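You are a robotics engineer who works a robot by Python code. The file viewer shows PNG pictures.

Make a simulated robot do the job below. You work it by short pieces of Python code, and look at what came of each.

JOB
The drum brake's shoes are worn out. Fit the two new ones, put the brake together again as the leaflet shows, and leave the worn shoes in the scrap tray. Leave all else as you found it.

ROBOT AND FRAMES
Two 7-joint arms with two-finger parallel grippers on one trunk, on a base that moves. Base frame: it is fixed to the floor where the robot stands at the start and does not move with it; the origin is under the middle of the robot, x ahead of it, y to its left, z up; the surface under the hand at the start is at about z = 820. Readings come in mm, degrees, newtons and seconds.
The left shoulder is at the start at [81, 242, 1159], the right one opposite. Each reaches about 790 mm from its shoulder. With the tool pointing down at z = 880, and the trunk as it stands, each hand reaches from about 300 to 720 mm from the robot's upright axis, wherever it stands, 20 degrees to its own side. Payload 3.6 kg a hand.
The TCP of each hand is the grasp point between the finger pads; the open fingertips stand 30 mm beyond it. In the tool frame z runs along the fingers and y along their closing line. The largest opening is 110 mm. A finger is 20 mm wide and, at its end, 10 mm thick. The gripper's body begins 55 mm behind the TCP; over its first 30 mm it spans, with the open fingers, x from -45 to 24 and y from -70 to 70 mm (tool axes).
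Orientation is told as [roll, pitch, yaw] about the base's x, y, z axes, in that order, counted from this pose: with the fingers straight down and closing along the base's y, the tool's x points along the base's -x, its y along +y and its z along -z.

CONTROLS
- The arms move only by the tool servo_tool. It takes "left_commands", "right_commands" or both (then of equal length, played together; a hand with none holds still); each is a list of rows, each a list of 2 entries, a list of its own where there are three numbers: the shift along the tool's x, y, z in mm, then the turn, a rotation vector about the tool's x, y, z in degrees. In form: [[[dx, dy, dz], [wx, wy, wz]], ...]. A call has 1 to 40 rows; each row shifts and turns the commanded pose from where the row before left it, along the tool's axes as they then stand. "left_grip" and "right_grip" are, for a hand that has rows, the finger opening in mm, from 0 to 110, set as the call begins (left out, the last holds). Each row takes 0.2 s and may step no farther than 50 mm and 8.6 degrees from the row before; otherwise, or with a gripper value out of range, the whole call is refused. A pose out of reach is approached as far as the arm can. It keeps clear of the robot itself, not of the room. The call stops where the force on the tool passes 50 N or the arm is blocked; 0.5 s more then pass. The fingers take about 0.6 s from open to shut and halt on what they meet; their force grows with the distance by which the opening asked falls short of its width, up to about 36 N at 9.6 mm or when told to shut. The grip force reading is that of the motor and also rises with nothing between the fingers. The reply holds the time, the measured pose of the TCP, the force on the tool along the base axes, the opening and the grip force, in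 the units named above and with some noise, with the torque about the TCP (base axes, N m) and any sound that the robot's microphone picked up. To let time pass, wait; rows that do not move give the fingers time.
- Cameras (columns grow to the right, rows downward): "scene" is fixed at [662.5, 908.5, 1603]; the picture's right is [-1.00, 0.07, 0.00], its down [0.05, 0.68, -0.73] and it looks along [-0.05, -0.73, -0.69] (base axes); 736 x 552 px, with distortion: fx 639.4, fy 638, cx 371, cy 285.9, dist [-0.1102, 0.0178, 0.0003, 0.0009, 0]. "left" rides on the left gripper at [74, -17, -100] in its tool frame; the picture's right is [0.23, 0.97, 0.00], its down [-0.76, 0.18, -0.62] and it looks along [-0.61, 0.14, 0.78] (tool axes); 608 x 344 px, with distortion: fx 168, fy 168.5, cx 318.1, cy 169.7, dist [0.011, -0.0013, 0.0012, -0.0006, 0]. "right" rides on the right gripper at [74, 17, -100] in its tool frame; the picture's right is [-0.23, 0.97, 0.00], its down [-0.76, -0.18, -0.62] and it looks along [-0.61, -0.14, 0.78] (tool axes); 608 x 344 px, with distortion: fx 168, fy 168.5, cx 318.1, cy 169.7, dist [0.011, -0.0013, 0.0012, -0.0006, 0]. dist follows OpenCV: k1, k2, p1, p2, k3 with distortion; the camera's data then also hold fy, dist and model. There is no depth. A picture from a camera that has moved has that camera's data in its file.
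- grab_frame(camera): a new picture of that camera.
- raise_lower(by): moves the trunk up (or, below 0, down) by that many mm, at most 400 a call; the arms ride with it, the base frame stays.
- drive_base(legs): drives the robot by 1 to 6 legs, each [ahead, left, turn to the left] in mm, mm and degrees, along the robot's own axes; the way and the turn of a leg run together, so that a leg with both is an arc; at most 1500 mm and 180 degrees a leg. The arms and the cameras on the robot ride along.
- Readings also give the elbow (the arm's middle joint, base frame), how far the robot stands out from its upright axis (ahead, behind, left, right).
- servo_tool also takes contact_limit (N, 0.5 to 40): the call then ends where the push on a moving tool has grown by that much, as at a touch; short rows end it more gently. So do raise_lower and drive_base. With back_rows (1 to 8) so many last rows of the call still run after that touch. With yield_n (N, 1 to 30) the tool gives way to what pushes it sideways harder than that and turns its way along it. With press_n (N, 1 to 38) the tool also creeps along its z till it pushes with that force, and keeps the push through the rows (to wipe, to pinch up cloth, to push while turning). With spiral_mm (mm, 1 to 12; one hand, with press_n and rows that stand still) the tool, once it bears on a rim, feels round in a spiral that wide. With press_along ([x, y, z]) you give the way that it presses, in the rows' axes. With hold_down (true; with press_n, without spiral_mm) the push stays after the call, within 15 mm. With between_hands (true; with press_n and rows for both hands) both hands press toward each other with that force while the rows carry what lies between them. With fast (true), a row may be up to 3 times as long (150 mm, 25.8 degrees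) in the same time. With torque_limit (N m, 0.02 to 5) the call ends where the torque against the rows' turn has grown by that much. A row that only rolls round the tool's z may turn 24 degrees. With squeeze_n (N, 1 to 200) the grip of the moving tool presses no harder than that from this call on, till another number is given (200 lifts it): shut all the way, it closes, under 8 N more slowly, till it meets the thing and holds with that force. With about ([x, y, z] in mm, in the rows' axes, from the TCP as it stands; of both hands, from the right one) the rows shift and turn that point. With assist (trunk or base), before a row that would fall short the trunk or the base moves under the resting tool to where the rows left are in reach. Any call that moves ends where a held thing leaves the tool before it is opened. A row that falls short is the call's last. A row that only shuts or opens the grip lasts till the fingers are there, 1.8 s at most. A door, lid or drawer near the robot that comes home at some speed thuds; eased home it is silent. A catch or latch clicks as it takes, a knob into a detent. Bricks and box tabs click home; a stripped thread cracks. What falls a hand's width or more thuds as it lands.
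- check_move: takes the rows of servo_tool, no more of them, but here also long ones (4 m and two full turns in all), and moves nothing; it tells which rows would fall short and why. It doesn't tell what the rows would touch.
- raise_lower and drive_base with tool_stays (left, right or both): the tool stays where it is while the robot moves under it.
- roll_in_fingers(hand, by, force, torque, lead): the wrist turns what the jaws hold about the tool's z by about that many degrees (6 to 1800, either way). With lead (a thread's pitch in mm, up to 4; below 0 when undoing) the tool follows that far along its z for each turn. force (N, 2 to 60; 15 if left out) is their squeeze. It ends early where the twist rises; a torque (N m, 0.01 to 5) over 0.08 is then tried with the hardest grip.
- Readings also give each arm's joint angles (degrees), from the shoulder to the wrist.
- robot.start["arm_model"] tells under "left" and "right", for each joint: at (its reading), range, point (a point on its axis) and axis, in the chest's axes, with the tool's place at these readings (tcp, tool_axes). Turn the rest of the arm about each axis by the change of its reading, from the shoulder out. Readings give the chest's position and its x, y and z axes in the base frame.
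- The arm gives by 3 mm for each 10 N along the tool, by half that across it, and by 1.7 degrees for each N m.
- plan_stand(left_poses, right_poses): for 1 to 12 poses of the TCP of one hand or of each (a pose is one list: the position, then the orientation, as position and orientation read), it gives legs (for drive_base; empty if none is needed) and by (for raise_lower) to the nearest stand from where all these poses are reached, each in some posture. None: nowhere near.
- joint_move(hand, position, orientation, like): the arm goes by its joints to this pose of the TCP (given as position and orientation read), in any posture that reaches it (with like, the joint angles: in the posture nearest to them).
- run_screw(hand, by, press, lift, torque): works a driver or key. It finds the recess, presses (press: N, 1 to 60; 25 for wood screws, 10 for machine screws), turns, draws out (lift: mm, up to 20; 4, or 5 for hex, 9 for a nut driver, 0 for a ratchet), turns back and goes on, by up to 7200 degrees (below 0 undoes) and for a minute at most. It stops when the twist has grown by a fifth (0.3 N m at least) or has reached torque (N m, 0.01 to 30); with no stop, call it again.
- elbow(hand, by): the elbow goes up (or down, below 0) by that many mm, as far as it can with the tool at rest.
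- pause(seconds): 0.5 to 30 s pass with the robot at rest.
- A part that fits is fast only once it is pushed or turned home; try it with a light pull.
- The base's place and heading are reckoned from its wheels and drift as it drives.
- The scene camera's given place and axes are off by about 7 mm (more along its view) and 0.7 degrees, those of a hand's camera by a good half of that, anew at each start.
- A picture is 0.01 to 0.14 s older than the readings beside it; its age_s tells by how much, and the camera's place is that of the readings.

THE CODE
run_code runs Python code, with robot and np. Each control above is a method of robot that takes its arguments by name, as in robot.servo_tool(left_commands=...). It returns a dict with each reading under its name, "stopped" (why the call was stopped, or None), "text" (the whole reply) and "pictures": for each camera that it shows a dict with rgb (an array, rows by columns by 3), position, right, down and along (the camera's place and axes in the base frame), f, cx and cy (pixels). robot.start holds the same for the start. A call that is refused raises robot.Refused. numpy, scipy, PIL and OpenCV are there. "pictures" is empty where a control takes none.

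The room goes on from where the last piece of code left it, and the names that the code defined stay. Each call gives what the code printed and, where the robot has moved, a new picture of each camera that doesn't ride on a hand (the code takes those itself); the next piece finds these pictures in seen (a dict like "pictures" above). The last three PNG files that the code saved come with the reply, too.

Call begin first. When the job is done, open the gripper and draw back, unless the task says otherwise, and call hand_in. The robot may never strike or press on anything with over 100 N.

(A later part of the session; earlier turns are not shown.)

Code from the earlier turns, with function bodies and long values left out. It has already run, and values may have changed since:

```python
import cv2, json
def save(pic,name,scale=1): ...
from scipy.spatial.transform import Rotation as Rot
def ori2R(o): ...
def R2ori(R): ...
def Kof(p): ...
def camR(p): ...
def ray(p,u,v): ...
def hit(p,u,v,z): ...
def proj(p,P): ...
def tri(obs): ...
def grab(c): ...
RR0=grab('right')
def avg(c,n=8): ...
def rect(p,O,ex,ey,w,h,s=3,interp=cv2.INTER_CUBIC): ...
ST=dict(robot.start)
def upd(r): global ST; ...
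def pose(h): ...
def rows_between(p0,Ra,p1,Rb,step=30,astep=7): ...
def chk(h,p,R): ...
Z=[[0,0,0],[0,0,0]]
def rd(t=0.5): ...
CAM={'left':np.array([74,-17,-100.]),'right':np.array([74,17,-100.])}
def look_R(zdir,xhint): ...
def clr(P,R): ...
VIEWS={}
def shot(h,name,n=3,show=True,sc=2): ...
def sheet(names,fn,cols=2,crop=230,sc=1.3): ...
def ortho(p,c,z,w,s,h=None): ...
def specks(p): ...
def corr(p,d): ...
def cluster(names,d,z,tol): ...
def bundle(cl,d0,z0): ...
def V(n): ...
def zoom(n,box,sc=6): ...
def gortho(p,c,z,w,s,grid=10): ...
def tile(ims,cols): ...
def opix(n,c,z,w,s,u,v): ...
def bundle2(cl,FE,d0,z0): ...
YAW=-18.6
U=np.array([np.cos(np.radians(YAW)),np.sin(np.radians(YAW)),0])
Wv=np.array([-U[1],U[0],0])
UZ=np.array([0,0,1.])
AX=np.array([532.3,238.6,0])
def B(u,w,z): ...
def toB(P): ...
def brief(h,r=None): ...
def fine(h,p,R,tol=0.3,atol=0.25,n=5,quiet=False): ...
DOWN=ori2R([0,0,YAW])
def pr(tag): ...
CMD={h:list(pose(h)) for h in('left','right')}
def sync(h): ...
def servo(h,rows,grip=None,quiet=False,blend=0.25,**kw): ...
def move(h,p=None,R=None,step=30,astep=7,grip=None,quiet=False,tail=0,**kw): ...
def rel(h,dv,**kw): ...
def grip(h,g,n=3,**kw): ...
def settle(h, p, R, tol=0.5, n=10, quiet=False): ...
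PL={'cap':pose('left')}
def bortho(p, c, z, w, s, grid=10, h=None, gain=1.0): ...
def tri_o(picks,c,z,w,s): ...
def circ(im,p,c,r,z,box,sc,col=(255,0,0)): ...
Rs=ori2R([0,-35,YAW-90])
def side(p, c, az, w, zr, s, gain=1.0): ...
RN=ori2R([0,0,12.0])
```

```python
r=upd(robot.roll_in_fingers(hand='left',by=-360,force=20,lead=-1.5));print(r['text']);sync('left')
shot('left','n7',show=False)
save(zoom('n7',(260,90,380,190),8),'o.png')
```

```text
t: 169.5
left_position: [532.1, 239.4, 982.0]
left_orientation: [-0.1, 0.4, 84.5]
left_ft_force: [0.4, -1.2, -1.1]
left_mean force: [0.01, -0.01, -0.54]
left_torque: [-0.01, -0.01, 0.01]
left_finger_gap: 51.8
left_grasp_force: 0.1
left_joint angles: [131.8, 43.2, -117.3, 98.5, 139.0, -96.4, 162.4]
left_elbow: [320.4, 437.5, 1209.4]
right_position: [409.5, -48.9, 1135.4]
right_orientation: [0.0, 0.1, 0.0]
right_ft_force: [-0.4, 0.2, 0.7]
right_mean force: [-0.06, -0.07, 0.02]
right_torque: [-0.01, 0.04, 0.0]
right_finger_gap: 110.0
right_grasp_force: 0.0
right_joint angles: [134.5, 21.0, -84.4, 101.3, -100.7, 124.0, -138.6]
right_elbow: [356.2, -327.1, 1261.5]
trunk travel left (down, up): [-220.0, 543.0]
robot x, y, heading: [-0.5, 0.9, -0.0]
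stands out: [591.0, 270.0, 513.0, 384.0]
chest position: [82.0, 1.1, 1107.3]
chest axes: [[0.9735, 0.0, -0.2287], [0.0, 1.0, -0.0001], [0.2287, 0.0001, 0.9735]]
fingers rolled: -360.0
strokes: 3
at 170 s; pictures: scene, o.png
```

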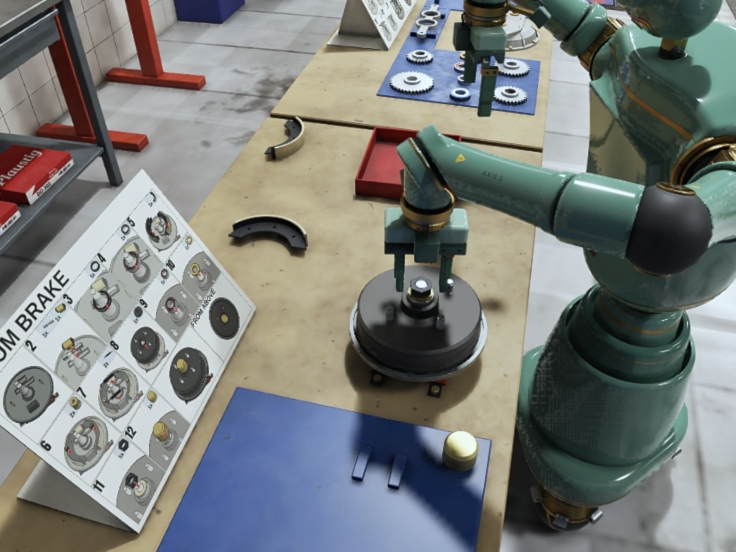

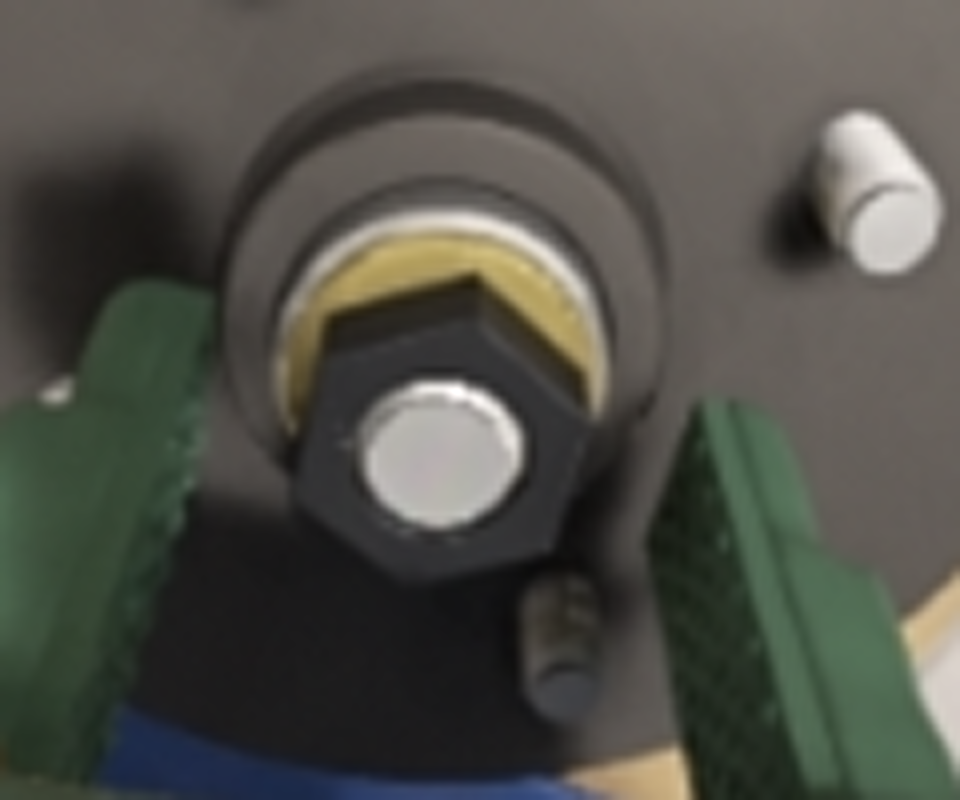

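```python
def shift_of(a,b,s):
    a=cv2.cvtColor(a,cv2.COLOR_RGB2GRAY).astype(np.float32);b=cv2.cvtColor(b,cv2.COLOR_RGB2GRAY).astype(np.float32)
    M=np.eye(2,3,dtype=np.float32)
    cc,M=cv2.findTransformECC(a,b,M,cv2.MOTION_TRANSLATION,(3,100,1e-5),None,5)
    return np.array([-M[1,2],-M[0,2]])/s
def bo(p,c,z,w,s): return rect(p,B(c[0]+w/2,c[1]+w/2,z),-Wv,-U,w,w,s)
shot('left','t0',show=False);ref=V('t0');A=bo(ref,(0,0),950,40,6);p00=toB(pose('left')[0]);c0=toB(CMD['left'][0])
for dv in [(0.5,0),(0.5,0),(0.5,0),(0.5,0),(-1,0),(-1,0),(0,1),(0,1),(0,-1),(0,-1),(-1,0),(1,0)]:
    rel('left',dv[0]*U+dv[1]*Wv,blend=0,quiet=True,tail=1)
    shot('left','t1',show=False,n=2)
    q=dict(ref);q['rgb']=VIEWS['t1']['rgb']
    print('cmd',toB(CMD['left'][0])-c0,'read',toB(pose('left')[0])-p00,'camread',toB(V('t1')['position'])-toB(ref['position']),'img',-shift_of(A,bo(q,(0,0),950,40,6),6))
```

```text
cmd [ 0.5 -0.   0. ] read [ 2.02  0.58 -1.8 ] camread [-1.77  0.55 -2.  ] img [0.71 0.  ]
cmd [ 1. -0.  0.] read [ 2.02  0.58 -1.8 ] camread [-1.8   0.65 -2.  ] img [0.69 0.04]
cmd [ 1.5 -0.   0. ] read [ 2.91 -0.5  -0.9 ] camread [-0.88  0.12 -2.4 ] img [ 1.44 -0.54]
cmd [ 2. -0.  0.] read [ 3.35 -0.88 -1.5 ] camread [ 0.99  0.23 -1.89] img [ 2.15 -0.6 ]
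cmd [ 1. -0.  0.] read [ 1.93 -0.72 -2.  ] camread [-0.79 -0.17 -0.  ] img [ 1.11 -0.21]
cmd [0. 0. 0.] read [ 1.74  0.48 -1.4 ] camread [-1.33 -0.13 -0.4 ] img [ 0.26 -0.19]
cmd [-0.  1.  0.] read [ 1.99  0.04 -0.4 ] camread [-1.11  1.74 -1.5 ] img [0.26 1.07]
cmd [-0.  2.  0.] read [ 1.99  0.04 -0.4 ] camread [-1.11  1.74 -1.4 ] img [0.23 1.06]
cmd [-0.  1.  0.] read [ 1.99  0.04 -0.4 ] camread [-1.11  1.74 -1.4 ] img [0.23 1.07]
cmd [0. 0. 0.] read [ 0.16  0.16 -0.8 ] camread [-2.31 -0.04 -1.  ] img [0.01 0.21]
cmd [-1.  0.  0.] read [-0.1   0.92 -1.2 ] camread [-1.62  1.35 -1.3 ] img [-0.27 -0.04]
cmd [0. 0. 0.] read [ 2.34 -1.32 -1.2 ] camread [-1.93 -1.17 -1.1 ] img [ 0.47 -0.6 ]
at 183 s; pictures: scene
```

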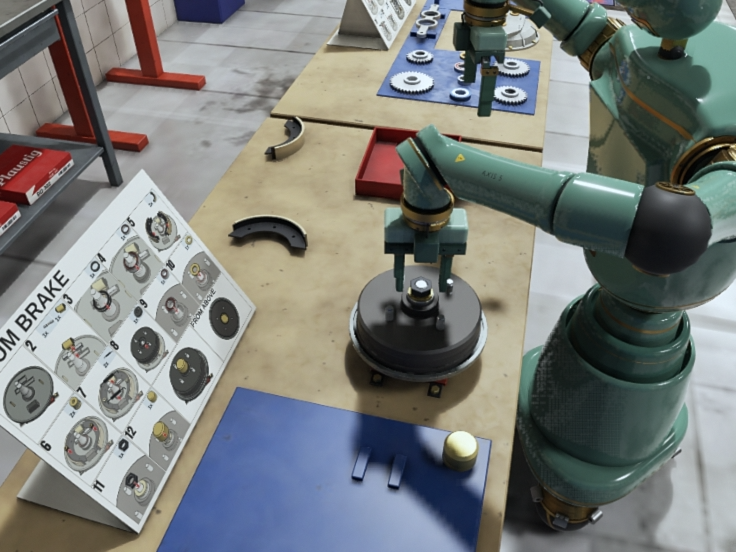

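```python
for n in ['m1','m2','c1','c2','c3','c4','c5','c6','c7','c8','c9','n1','n2','n3']:
    p=VIEWS[n];Rt=p['tR'].T@camR(p);print(n,p['tR'].T@(p['position']-p['tp']),Rot.from_matrix(Rt).as_rotvec(degrees=True))
import inspect
r=upd(robot.roll_in_fingers(hand='left',by=-1080,force=20,lead=-1.5));sync('left');brief('left',r)
shot('left','n7',show=False)
save(zoom('n7',(260,90,380,190),8),'o.png')
```

```text
m1 [ 74.42 -17.43 -99.18] [-32.52 -25.79  73.77]
m2 [  75.    -17.15 -100.56] [-32.56 -25.66  73.78]
c1 [  73.23  -17.28 -102.21] [-32.42 -25.82  73.84]
c2 [  72.89  -19.3  -100.59] [-32.58 -25.77  73.85]
c3 [  73.62  -16.95 -101.74] [-32.63 -25.8   73.77]
c4 [ 74.45 -17.37 -99.51] [-32.48 -25.82  73.74]
c5 [ 75.7  -17.78 -99.41] [-32.41 -25.74  73.77]
c6 [ 73.36 -15.98 -98.33] [-32.56 -25.78  73.87]
c7 [  75.15  -16.75 -101.49] [-32.59 -25.78  73.87]
c8 [  73.62  -16.51 -100.5 ] [-32.56 -25.77  73.76]
c9 [  74.48  -16.49 -100.94] [-32.45 -25.72  73.87]
n1 [  74.04  -19.82 -101.2 ] [-32.46 -25.73  73.78]
n2 [  73.68  -18.16 -102.  ] [-32.44 -25.8   73.74]
n3 [  73.65  -18.22 -100.7 ] [-32.54 -25.73  73.87]
left p=[533.3 239.3 985.9] B=[0.7 1. ] o=[-0.9  0.1 94.9] F=[ 0.7 -0.7 -0.1] T=[-0.01, 0.0, 0.03] gap=51.8 gf=0.1 t=253.3 |left_mean force: [0.33, -0.25, -0.24] |right_mean force: [-0.17, 0.19, -0.18] |fingers rolled: -910.0 |strokes: 6
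at 254 s; pictures: scene, o.png
```

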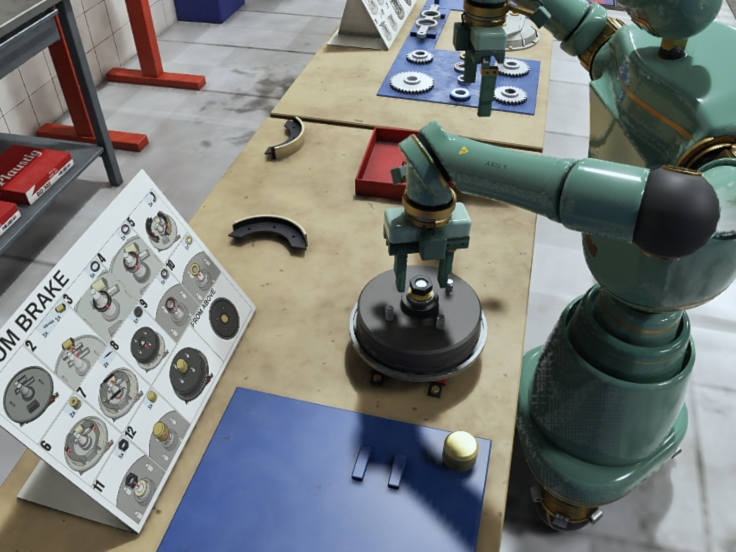

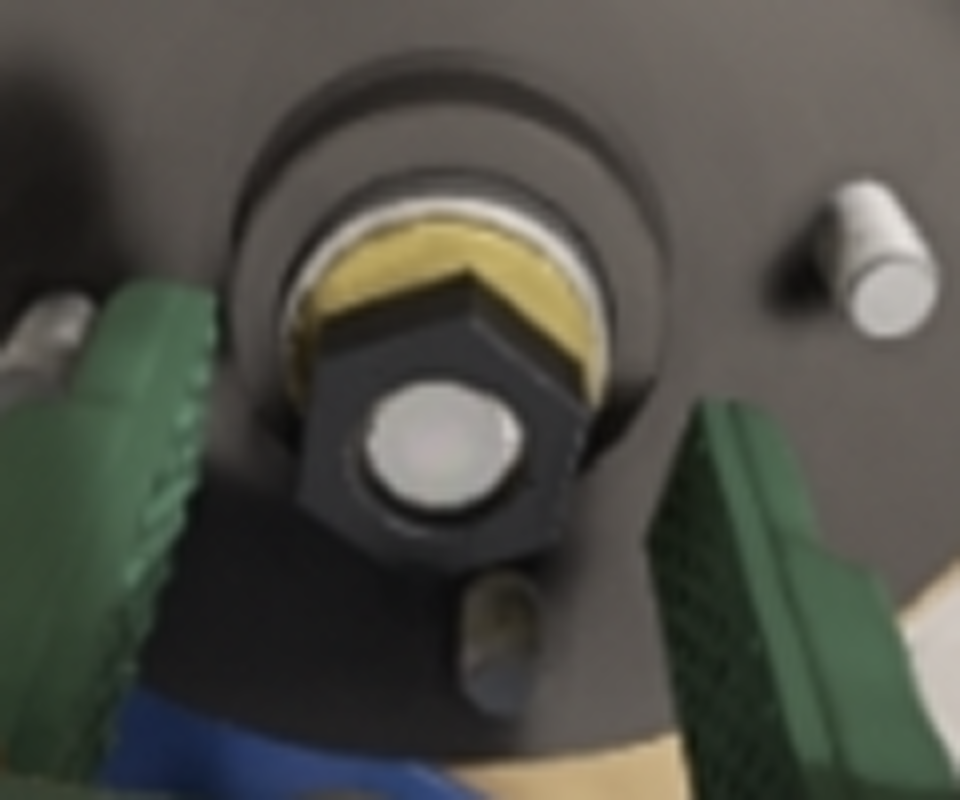

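```python
RTC={'left':Rot.from_rotvec(np.mean([Rot.from_matrix(p['tR'].T@camR(p)).as_rotvec() for p in VIEWS.values()],0)).as_matrix()}
RTC['right']=ori2R([0,0.05,0]).T@camR(RR0)
PV={'left':0.64,'right':0.64};LASTM={'left':np.zeros(3),'right':np.zeros(3)}
def sync(h): CMD[h]=list(pose(h));PV[h]=0.8;LASTM[h]=pose(h)[0]
def servo(h,rows,grip=None,quiet=False,blend=1,**kw):
    r=None
    for i in range(0,len(rows),40):
        ch=rows[i:i+40];a={h+'_commands':ch}
        if grip is not None:a[h+'_grip']=grip
        p,R=CMD[h];p=p.copy();R=R.copy();path=[(p.copy(),R.copy())];L=0
        for s,w in ch:
            p=p+R@np.array(s,float);R=R@Rot.from_rotvec(np.radians(w)).as_matrix();path.append((p.copy(),R.copy()));L+=np.linalg.norm(s)
        r=upd(robot.servo_tool(**a,**kw))
        pm,Rm=pose(h);short=any('out of reach' in k for k in r)
        if any(k in kw for k in('yield_n','press_n','back_rows','assist')) : sync(h)
        elif r['stopped']:
            best=None
            for (pa,Ra),(pb,Rb) in zip(path[:-1],path[1:]):
                dv=pb-pa;t=np.clip((pm-pa)@dv/(dv@dv),0,1) if dv@dv>1e-9 else 0
                q=pa+t*dv;c=np.linalg.norm(q-pm)+np.degrees(np.linalg.norm(Rot.from_matrix(Ra.T@Rm).as_rotvec()))
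                if best is None or c<best[0]:best=(c,q,Ra)
            if best[0]<4 and 'as was asked' in r['stopped']: CMD[h]=[best[1],best[2]];PV[h]+=0.2
            else: sync(h)
        else:
            F=np.linalg.norm(ST[h+'_ft_force']);PV[h]+=(0.0015*L)**2+0.002
            if F<2.5 and blend and not short and np.linalg.norm(pm-LASTM[h])>0.4:
                k=PV[h]/(PV[h]+0.85)
                if np.linalg.norm(pm-p)>3.8:k=max(k,0.6);PV[h]=max(PV[h],1)
                PV[h]*=(1-k);p=p+k*(pm-p);R=R@Rot.from_rotvec(0.25*Rot.from_matrix(R.T@Rm).as_rotvec()).as_matrix()
            CMD[h]=[p,R];LASTM[h]=pm
            if short: print('SHORT',[r[k] for k in r if 'out of reach' in k],'cmd',p,'meas',pm)
        if r['stopped']:break
    if not quiet or r['stopped']: brief(h,r)
    return r
def brief(h,r=None):
    s=f"{h} cmdB={toB(CMD[h][0]).round(1)} B={toB(ST[h+'_position']).round(1)} o={np.array(ST[h+'_orientation'])} F={np.array(ST[h+'_ft_force'])} T={ST[h+'_torque']} gap={ST[h+'_finger_gap']} gf={ST[h+'_grasp_force']}"
    if r is not None:
        if r.get('stopped'): s+=' STOP:'+str(r['stopped'])[:110]
        for k in r:
            if k not in robot.start and k not in('pictures',) and 'joints allow' not in k and not k.startswith('stopped') and not (k.endswith('mean force') and not k.startswith(h)): s+=f' |{k}: {r[k]}'
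    print(s)
def shot(h,name,n=3,show=False,sc=2):
    rd(0.5)
    p=avg(h,n);p['tp'],p['tR']=pose(h);p['hand']=h;p['cp']=CMD[h][0].copy();p['raw']=p['position'].copy()
    Rt=camR(p)@RTC[h].T;tc=p['position']-Rt@CAM[h]
    m=(tc+p['tp'])/2
    if np.linalg.norm(ST[h+'_ft_force'])<3 and np.linalg.norm(m-p['cp'])<3:
        wc=0.32/(0.32+0.16+PV[h]);m=m+wc*(p['cp']-m)
    p['tcp']=m;p['Rt']=Rt;p['position']=m+Rt@CAM[h];VIEWS[name]=p
    if show: save(p,name+'.png',sc)
    return p
def jig(h,p,R,n=4):
    # small up-and-down moves in free air so that the filter sees fresh readings
    p=np.array(p,float)
    for i in range(n): move(h,p+[0,0,2.0*((n-1-i)%2)],R,quiet=(i<n-1))
jig('left',B(0,0,983.5),ori2R([0,0,84.9-10]),6)
r=upd(robot.roll_in_fingers(hand='left',by=-900,force=20,lead=-1.5));sync('left');brief('left',r)
shot('left','n7')
save(zoom('n7',(260,90,380,190),8),'o.png')
```

```text
left cmdB=[  0.2  -0.  983.5] B=[  1.1  -0.1 983.2] o=[ 0.2  0.1 74.6] F=[ 0.   0.1 -0.6] T=[0.01, 0.0, -0.01] gap=51.8 gf=0.1
left cmdB=[  1.2   2.1 988.3] B=[  1.2   2.1 988.3] o=[ 0.1 -0.3 85.2] F=[ 0.4  0.3 -0.6] T=[0.01, 0.01, 0.01] gap=29.5 gf=17.2 STOP:it has come off its thread and is still held |fingers rolled: -190.0 |strokes: 2
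at 275 s; pictures: scene, o.png
```

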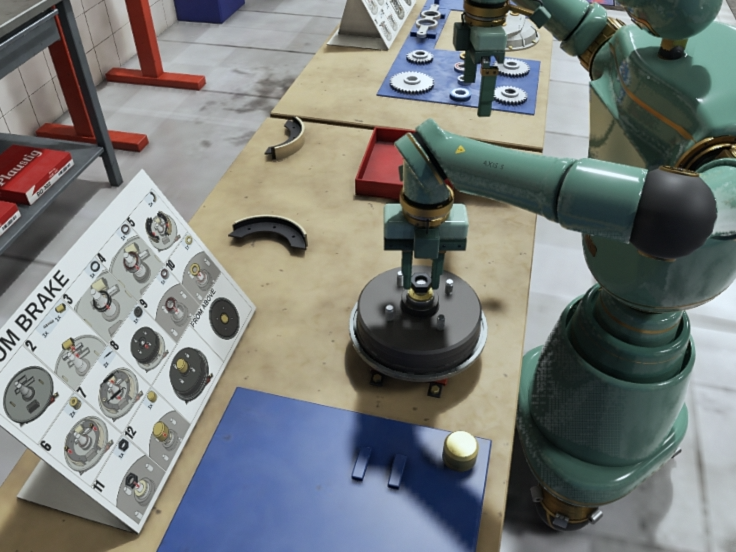

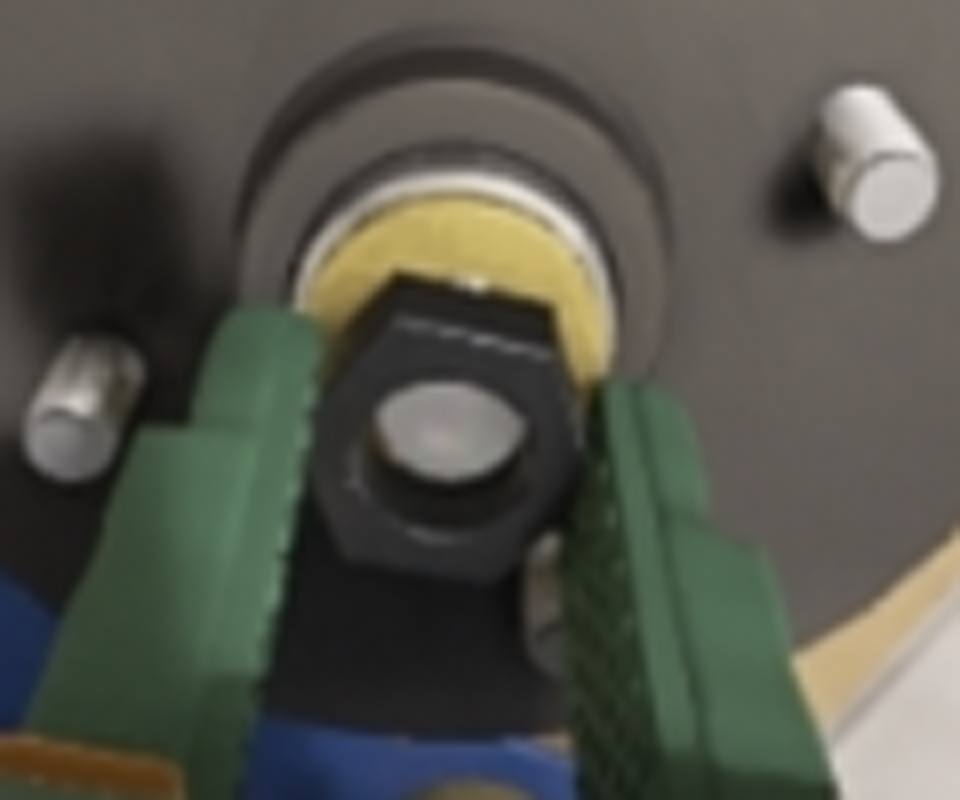

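```python
r=rel('left',[0,0,14],step=1.5,contact_limit=6)
if not r['stopped']:
    rel('left',[0,0,20],step=10)
    shot('left','n8')
    move('left',B(0,0,1030),DOWN,quiet=True)
    move('left',B(-98,265,1030),DOWN,quiet=True)
    move('left',B(-98,265,875),DOWN,step=20)
    r=move('left',B(-98,265,850),DOWN,step=1.0,contact_limit=3)
    shot('left','n9')
    save(np.hstack([zoom('n8',(260,90,380,190),6),zoom('n9',(260,90,380,190),6)]),'o.png')
```

```text
left cmdB=[   0.8    2.2 1003.2] B=[   0.4    2.2 1004.2] o=[ 0.1 -0.3 85.2] F=[-0.5 -0.1 -0.6] T=[0.0, 0.04, 0.02] gap=29.1 gf=34.8
left cmdB=[   0.4    2.1 1022.7] B=[  -0.4    2.1 1021.6] o=[ 0.1 -0.3 85.2] F=[ 0.5  0.  -0.6] T=[0.0, 0.0, -0.01] gap=29.1 gf=34.6
left cmdB=[-98.6 264.8 875.4] B=[-100.3  264.1  876.5] o=[  0.    0.  -18.5] F=[0.  0.7 0.6] T=[-0.01, -0.02, -0.02] gap=29.1 gf=34.8
left cmdB=[-98.2 264.9 857.1] B=[-98.4 266.4 857.1] o=[  0.    0.  -18.5] F=[-0.1  0.1 -1.2] T=[0.01, 0.02, -0.01] gap=29.1 gf=35.0 STOP:stopped in row 21 (left hand): the force on the tool changed by as much as was asked; the commanded pose now l
at 292 s; pictures: scene, o.png
```

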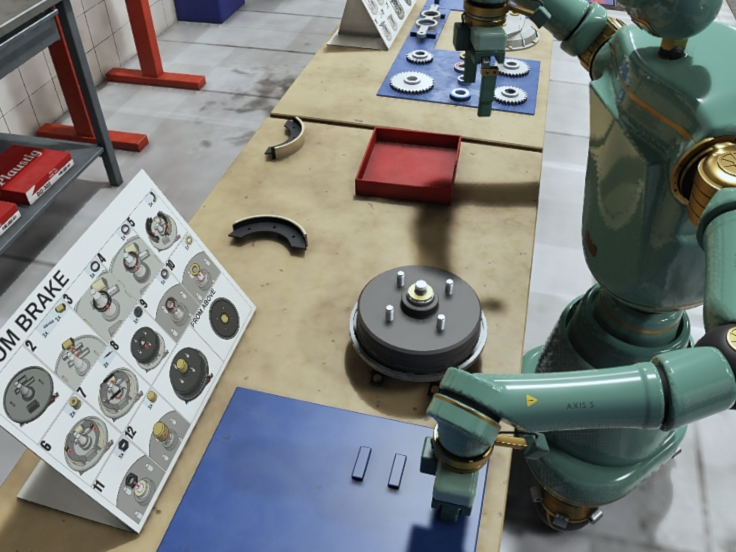

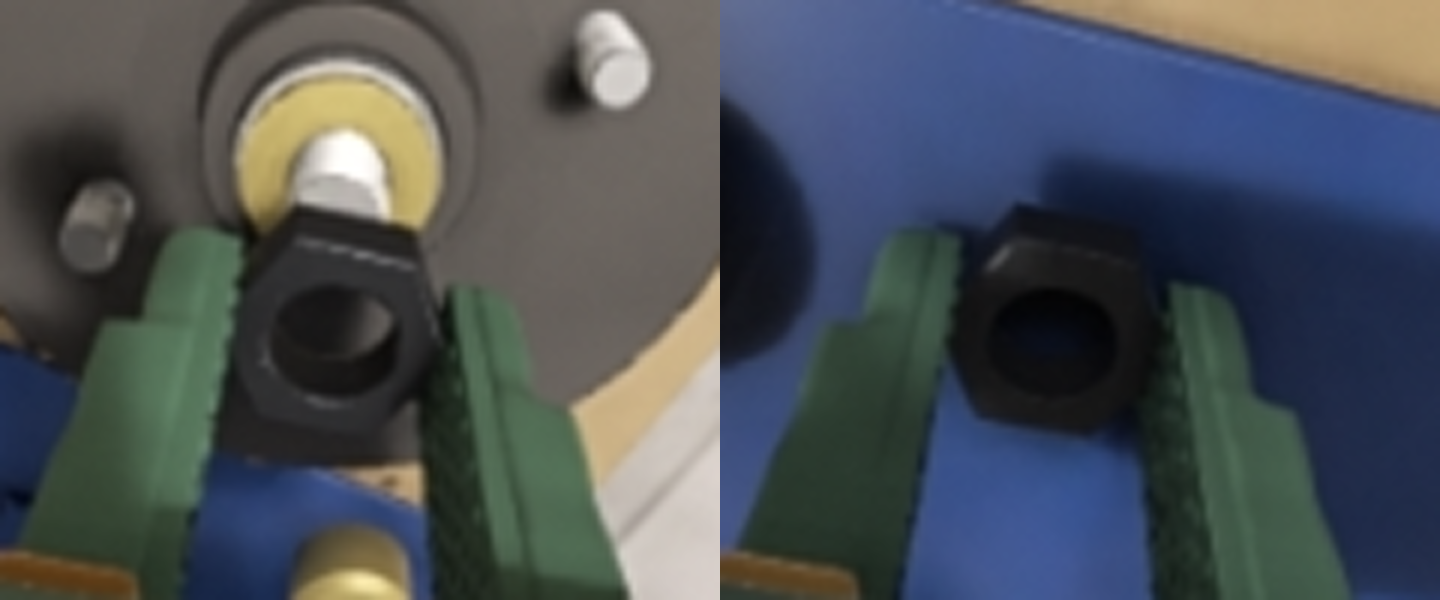

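```python
grip('left',50,n=4)
PL['nut']=(CMD['left'][0].copy(),CMD['left'][1].copy())
rel('left',[0,0,80],step=15,quiet=True)
move('left',B(40,260,930),DOWN);shot('left','r1')
move('left',B(20,200,1020),DOWN,quiet=True)
move('left',B(20,0,1020),DOWN,quiet=True,grip=60)
move('left',B(20,0,1000),DOWN);shot('left','w1')
move('left',B(-35,0,1000),ori2R([0,-30,YAW]));shot('left','w2')
print(toB(V('w2')['position']))
save(np.hstack([side(V('w2'),(0,0),-90,70,(905,975),10,1.3),bortho(V('w1'),(0,0),944.5,70,10)]),'o.png')
save(bortho(V('r1'),(-20,300),830,340,4,h=260,gain=1.4),'o2.png')
```

```text
left cmdB=[-98.2 264.9 857.1] B=[-98.4 264.6 856.3] o=[  0.    0.  -18.5] F=[ 0.8 -0.4  0. ] T=[0.03, 0.05, 0.01] gap=50.3 gf=0.0 |left_mean force: [-0.08, 0.16, -0.09]
left cmdB=[ 40.  259.9 930.4] B=[ 39.9 259.8 931.4] o=[ -0.3   0.1 -18.4] F=[0.4 0.7 0.6] T=[-0.01, 0.01, 0.02] gap=50.3 gf=0.1
left cmdB=[ 19.9  -0.1 999.8] B=[ 19.7  -0.3 998.9] o=[  0.1  -0.1 -18.4] F=[-0.6  1.   0.2] T=[0.0, 0.02, 0.0] gap=60.0 gf=0.0
left cmdB=[ -35.3   -0.1 1000. ] B=[-36.9  -0.6 999.9] o=[ -0.2 -30.  -18.7] F=[ 0.3 -0.4 -0.3] T=[0.02, 0.0, -0.02] gap=60.0 gf=0.0
[-152.73  -13.52 1052.71]
at 302 s; pictures: scene, o.png, o2.png
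```

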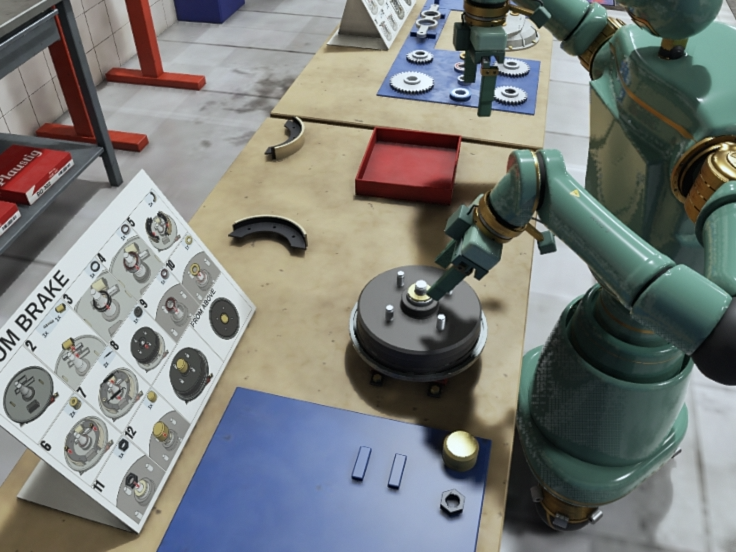

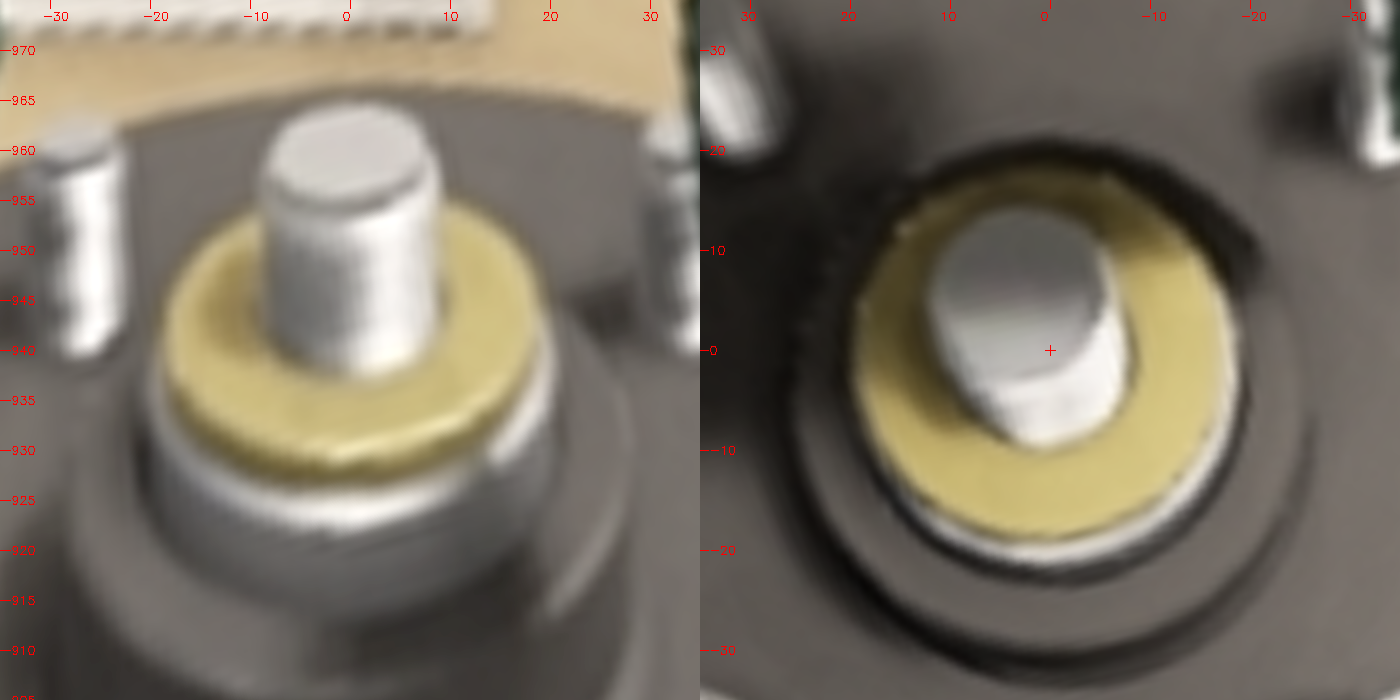

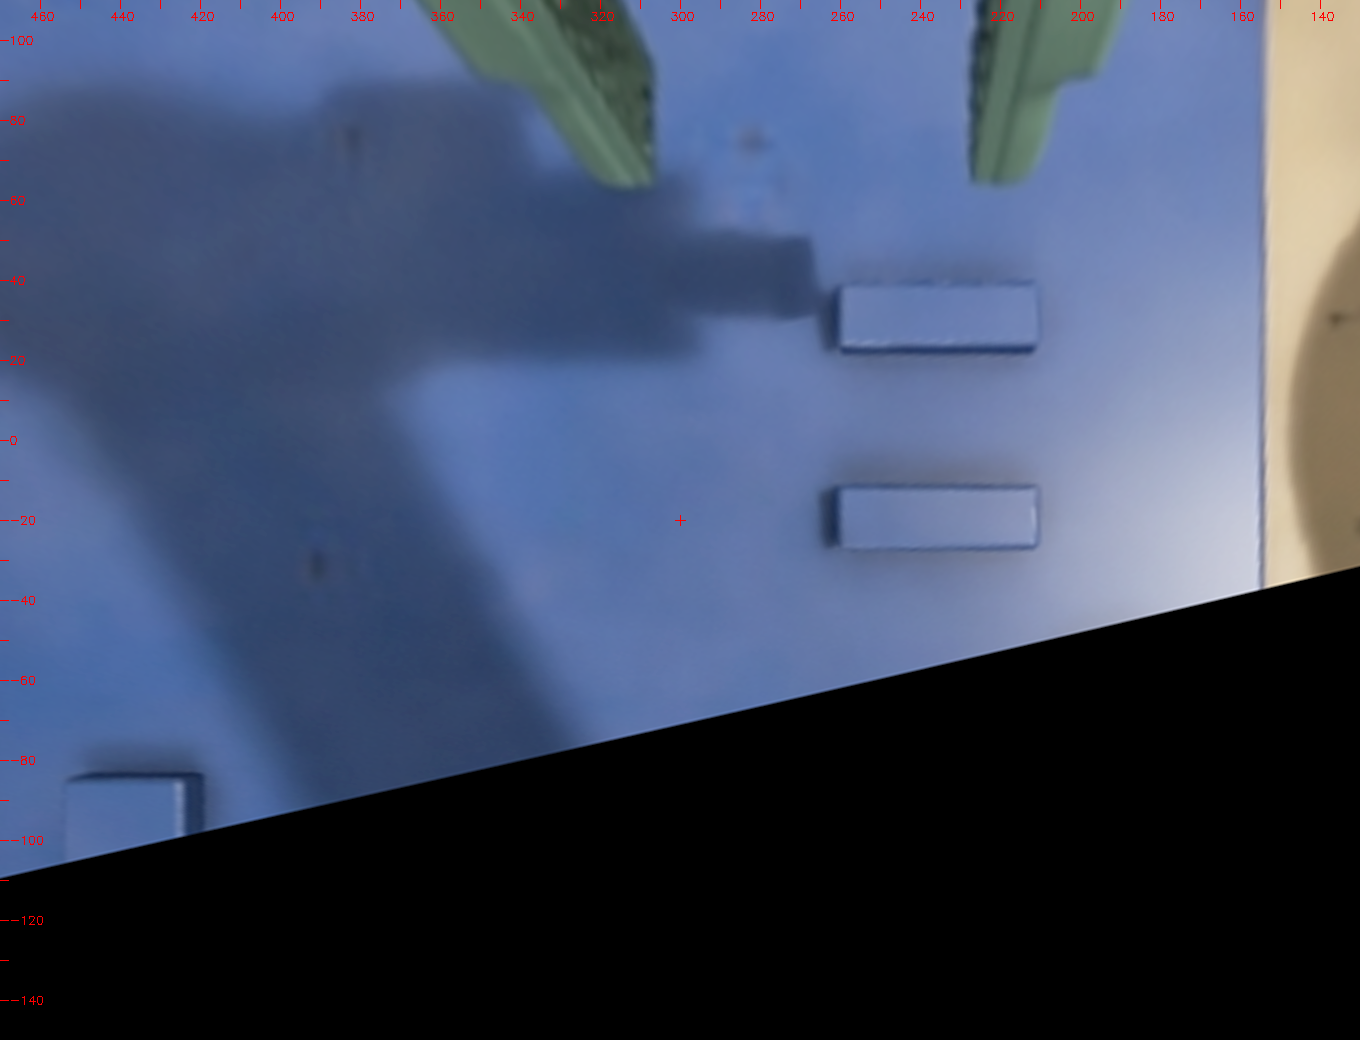

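```python
def touch(h,dz,lim=2.5,step=0.7,**kw):
    r=rel(h,[0,0,dz],step=step,contact_limit=lim,quiet=True,**kw)
    if not r['stopped']: brief(h,r)
    return r
def fz(h,t=0.6):
    r=rd(t);return np.array(r[h+'_mean force'])
move('left',B(-20,0,1015),DOWN,quiet=True)
move('left',B(0,0,1005),DOWN,grip=27,tail=2,quiet=True)
jig('left',B(0,0,1000),DOWN,6)
move('left',B(0,0,980),DOWN,step=3,contact_limit=3)
print(fz('left'))
for i in range(12):
    rel('left',[0,0,-0.8],quiet=True,blend=0);f=fz('left');print(CMD['left'][0][2].round(1),ST['left_position'][2],f)
    if f[2]>4:break
```

```text
left cmdB=[ -0.1  -0.  999.9] B=[ -0.8  -0.5 999.1] o=[ -0.1   0.  -18.7] F=[-0.5 -0.3  0.5] T=[0.0, -0.01, 0.03] gap=27.4 gf=0.0
left cmdB=[  0.   -0.1 980. ] B=[  0.2  -1.3 979.7] o=[ -0.1   0.  -18.7] F=[-0.2  0.1 -0.2] T=[-0.02, 0.04, 0.0] gap=27.4 gf=0.0
[ 0.09  0.36 -0.17]
979.2 979.6 [-0.2  -0.23  0.29]
978.4 979.3 [ 0.   -0.16 -0.03]
977.6 977.8 [ 0.01 -0.54  0.21]
976.8 976.5 [ 0.04 -0.1   0.06]
976.0 977.1 [ 0.04 -0.06  0.17]
975.2 974.3 [-0.22  0.14  0.05]
974.4 974.3 [0.01 0.05 0.03]
973.6 974.0 [ 0.56 -0.24  0.93]
972.8 973.9 [-1.47  1.93  4.03]
at 321 s; pictures: scene
```

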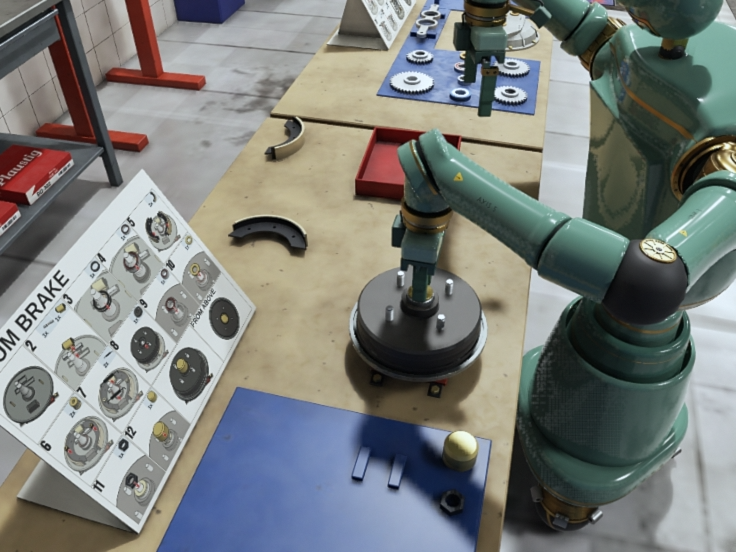

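```python
move('left',B(0,0,977),DOWN,quiet=True,blend=0)
grip('left',46,n=3,quiet=True)
move('left',B(0,0,971.2),DOWN,step=1,tail=2)
grip('left',0,n=8,squeeze_n=20)
shot('left','w3')
save(zoom('w3',(260,90,380,190),8),'o.png')
```

```text
left cmdB=[ -0.1  -0.1 971.2] B=[ -1.1  -0.6 971.5] o=[ -0.2   0.1 -18.7] F=[0.2 0.9 0.4] T=[-0.02, 0.02, 0.02] gap=46.2 gf=0.0 |left_mean force: [0.25, -0.22, -0.39]
left cmdB=[ -0.1  -0.1 971.2] B=[ -0.9  -0.3 971.1] o=[ -0.1   0.2 -18.4] F=[ 1.2 -0.2 -0.7] T=[0.0, -0.07, 0.0] gap=36.0 gf=17.1 |left_mean force: [0.53, 0.47, -0.01]
at 328 s; pictures: scene, o.png
```

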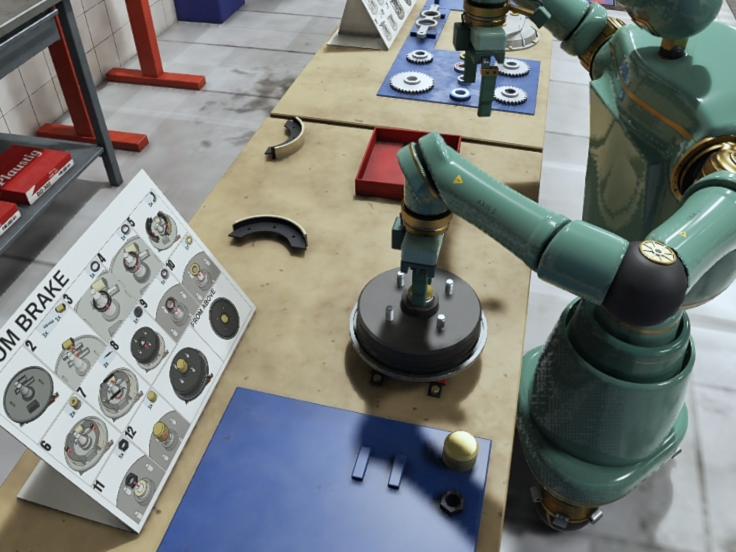

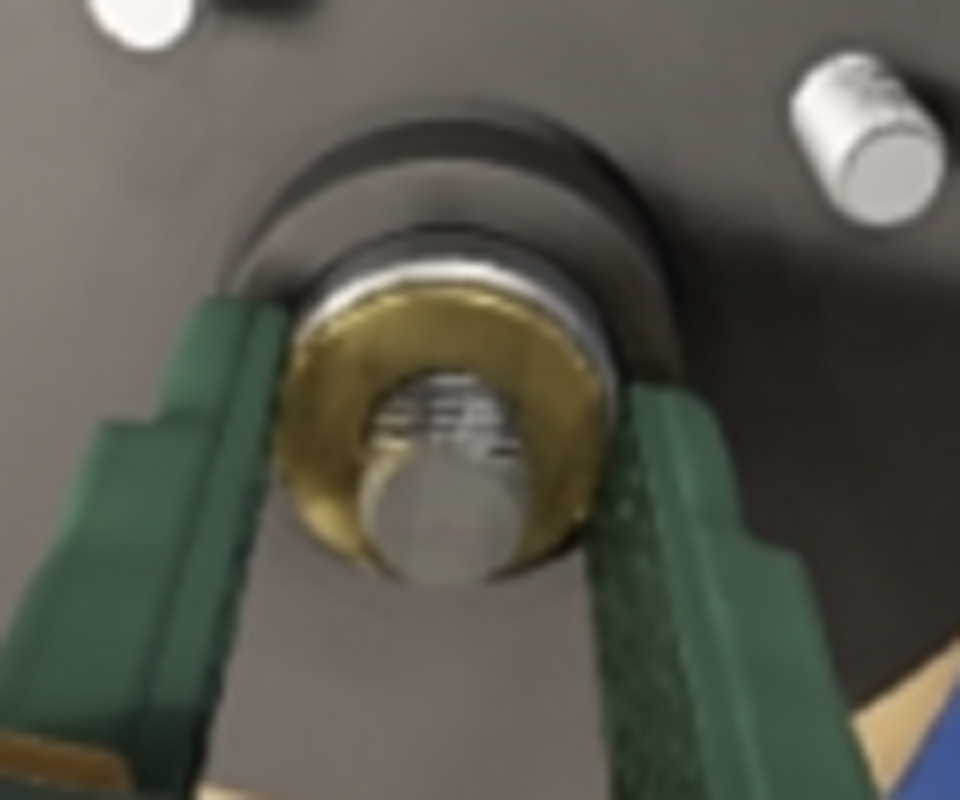

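```python
r=rel('left',[0,0,6],step=1,contact_limit=6)
shot('left','w4')
if not r['stopped']:
    r=rel('left',[0,0,18],step=1.5,contact_limit=6)
shot('left','w5')
save(np.hstack([zoom('w4',(260,90,380,190),6),zoom('w5',(260,90,380,190),6)]),'o.png')
```

```text
left cmdB=[ -0.1  -0.2 977.2] B=[ -0.2  -1.6 976.6] o=[ -0.2   0.2 -18.6] F=[ 0.3  1.1 -0.5] T=[0.03, -0.02, 0.02] gap=36.0 gf=17.2
left cmdB=[ -0.2  -0.3 995.3] B=[ -0.7  -0.8 996.1] o=[ -0.3   0.2 -18.4] F=[ 0.6 -0.7 -0.7] T=[0.0, 0.0, 0.0] gap=36.0 gf=17.6
at 333 s; pictures: scene, o.png
```

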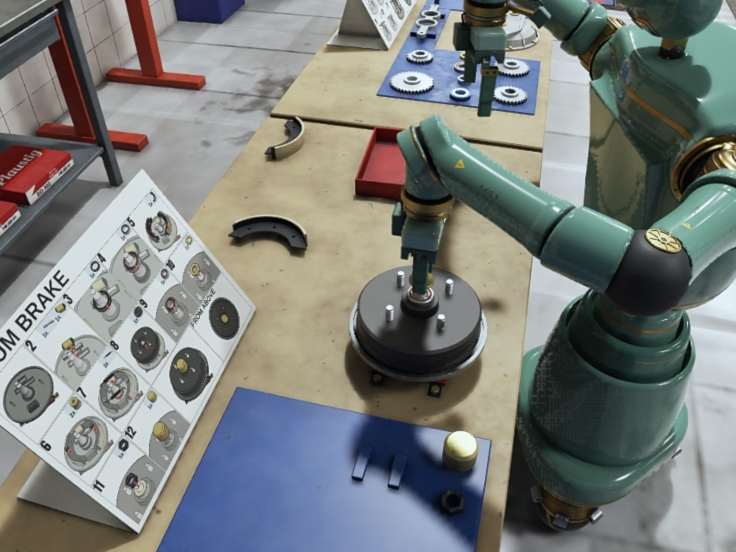

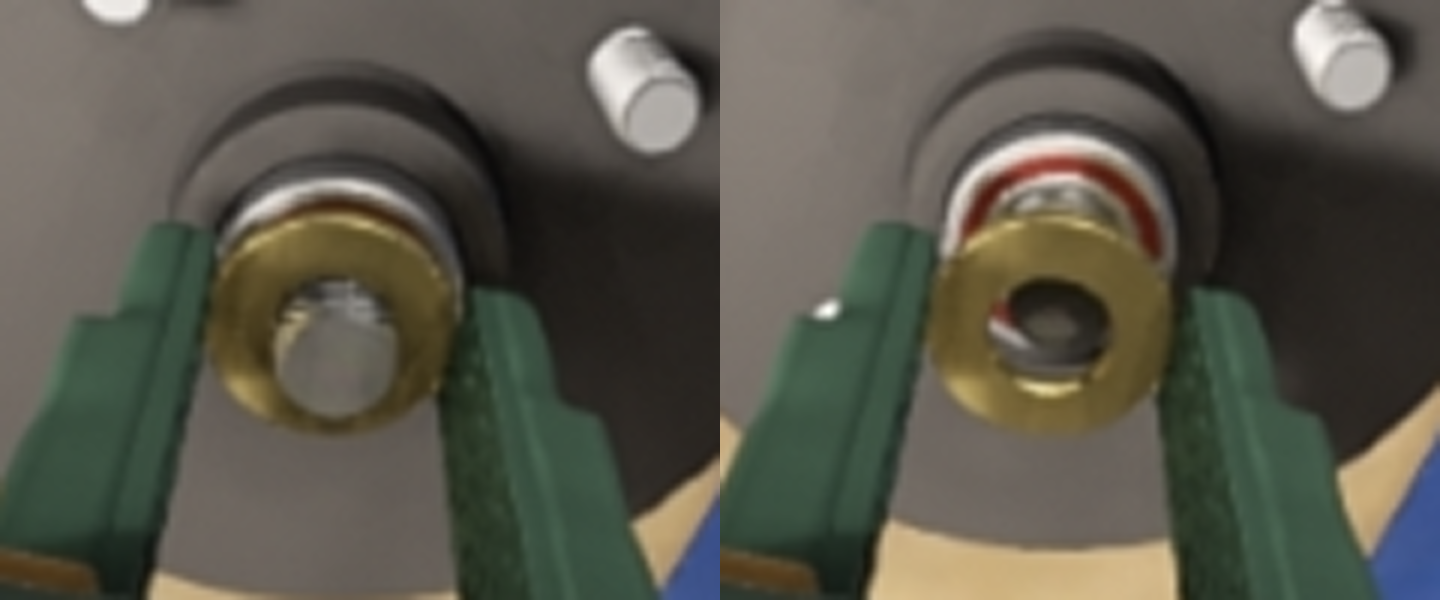

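```python
rel('left',[0,0,25],step=10,quiet=True)
move('left',B(-98,335,1000),DOWN,step=20)
chk('left',B(-99,438,862),DOWN)
print(tri([(V('m1'),915/2,57/2),(V('m2'),1043/2,154/2),(V('c5'),652/1.3,(762-598)/1.3)]))
```

```text
left cmdB=[-97.8 334.6 999.7] B=[-97.2 333.7 998.8] o=[  0.2  -0.1 -18.5] F=[ 0.6 -0.1 -0.1] T=[-0.01, 0.02, 0.0] gap=36.0 gf=17.3
left hand would fall short: row 1, 2 (row 1: the arm is stretched; short by 6.0 mm and 0.0 degrees; no clear posture reaches the last pose from here; it does with the base 71.0 mm ahead and 71.0 to the left; with assist the robot looks for a place from which the rows are in reach)
(array([575.84, 685.45, 830.95]), [0.6, 0.5, 0.1])
at 338 s; pictures: scene
```

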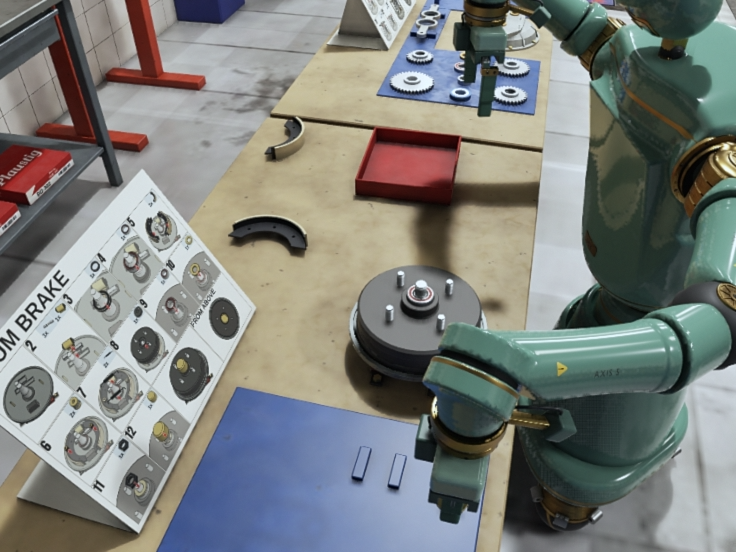

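```python
def ease_down(h,thr=2.0,step=0.7,n=20,base=None,verbose=True):
    f0=fz(h) if base is None else base
    for i in range(n):
        r=rel(h,[0,0,-step],quiet=True,blend=0);f=fz(h,0.5)
        if verbose: print('  ',CMD[h][0][2].round(1),ST[h+'_position'][2],f,r.get('heard',''))
        if f[2]-f0[2]>thr or r['stopped']:return True
    return False
move('left',B(-98,335,875),DOWN,step=20,quiet=True)
jig('left',B(-98,335,870),DOWN,4)
move('left',B(-98,335,858.5),DOWN,step=2,contact_limit=3)
ease_down('left')
grip('left',50,n=4)
PL['washer']=(CMD['left'][0].copy(),CMD['left'][1].copy())
rel('left',[0,0,50],step=10,quiet=True)
shot('left','w6',show=True)
```

```text
left cmdB=[-98.2 334.9 869.9] B=[-99.4 334.2 869.1] o=[  0.1   0.4 -18.7] F=[-0.4 -0.7  0. ] T=[0.01, 0.01, 0.0] gap=36.0 gf=17.9
left cmdB=[-98.  335.1 858.6] B=[-97.9 335.6 859.6] o=[  0.3  -0.1 -18.5] F=[-0.2  0.1 -0.5] T=[-0.01, -0.01, 0.0] gap=36.0 gf=17.9
   857.9 859.0 [-0.19 -0.26  0.07] 
   857.2 858.7 [-0.12 -0.03 -0.28] 
   856.5 856.9 [ 0.26  0.28 -0.36] 
   855.8 856.0 [ 0.23 -0.27 -0.29] 
   855.1 855.4 [ 0.21 -0.47 -0.08] 
   854.4 855.2 [-0.37  0.32  0.49] 
   853.7 855.2 [ 0.71 -0.58  1.48] 
   853.0 855.1 [-0.56  0.03  3.78] 
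left cmdB=[-98.  335.1 853. ] B=[-96.9 336.6 855. ] o=[  0.1  -0.1 -18.6] F=[1.4 0.  0.7] T=[-0.02, 0.0, -0.01] gap=50.4 gf=0.1 |left_mean force: [0.12, 0.28, 0.34]
at 356 s; pictures: scene, w6.png
```

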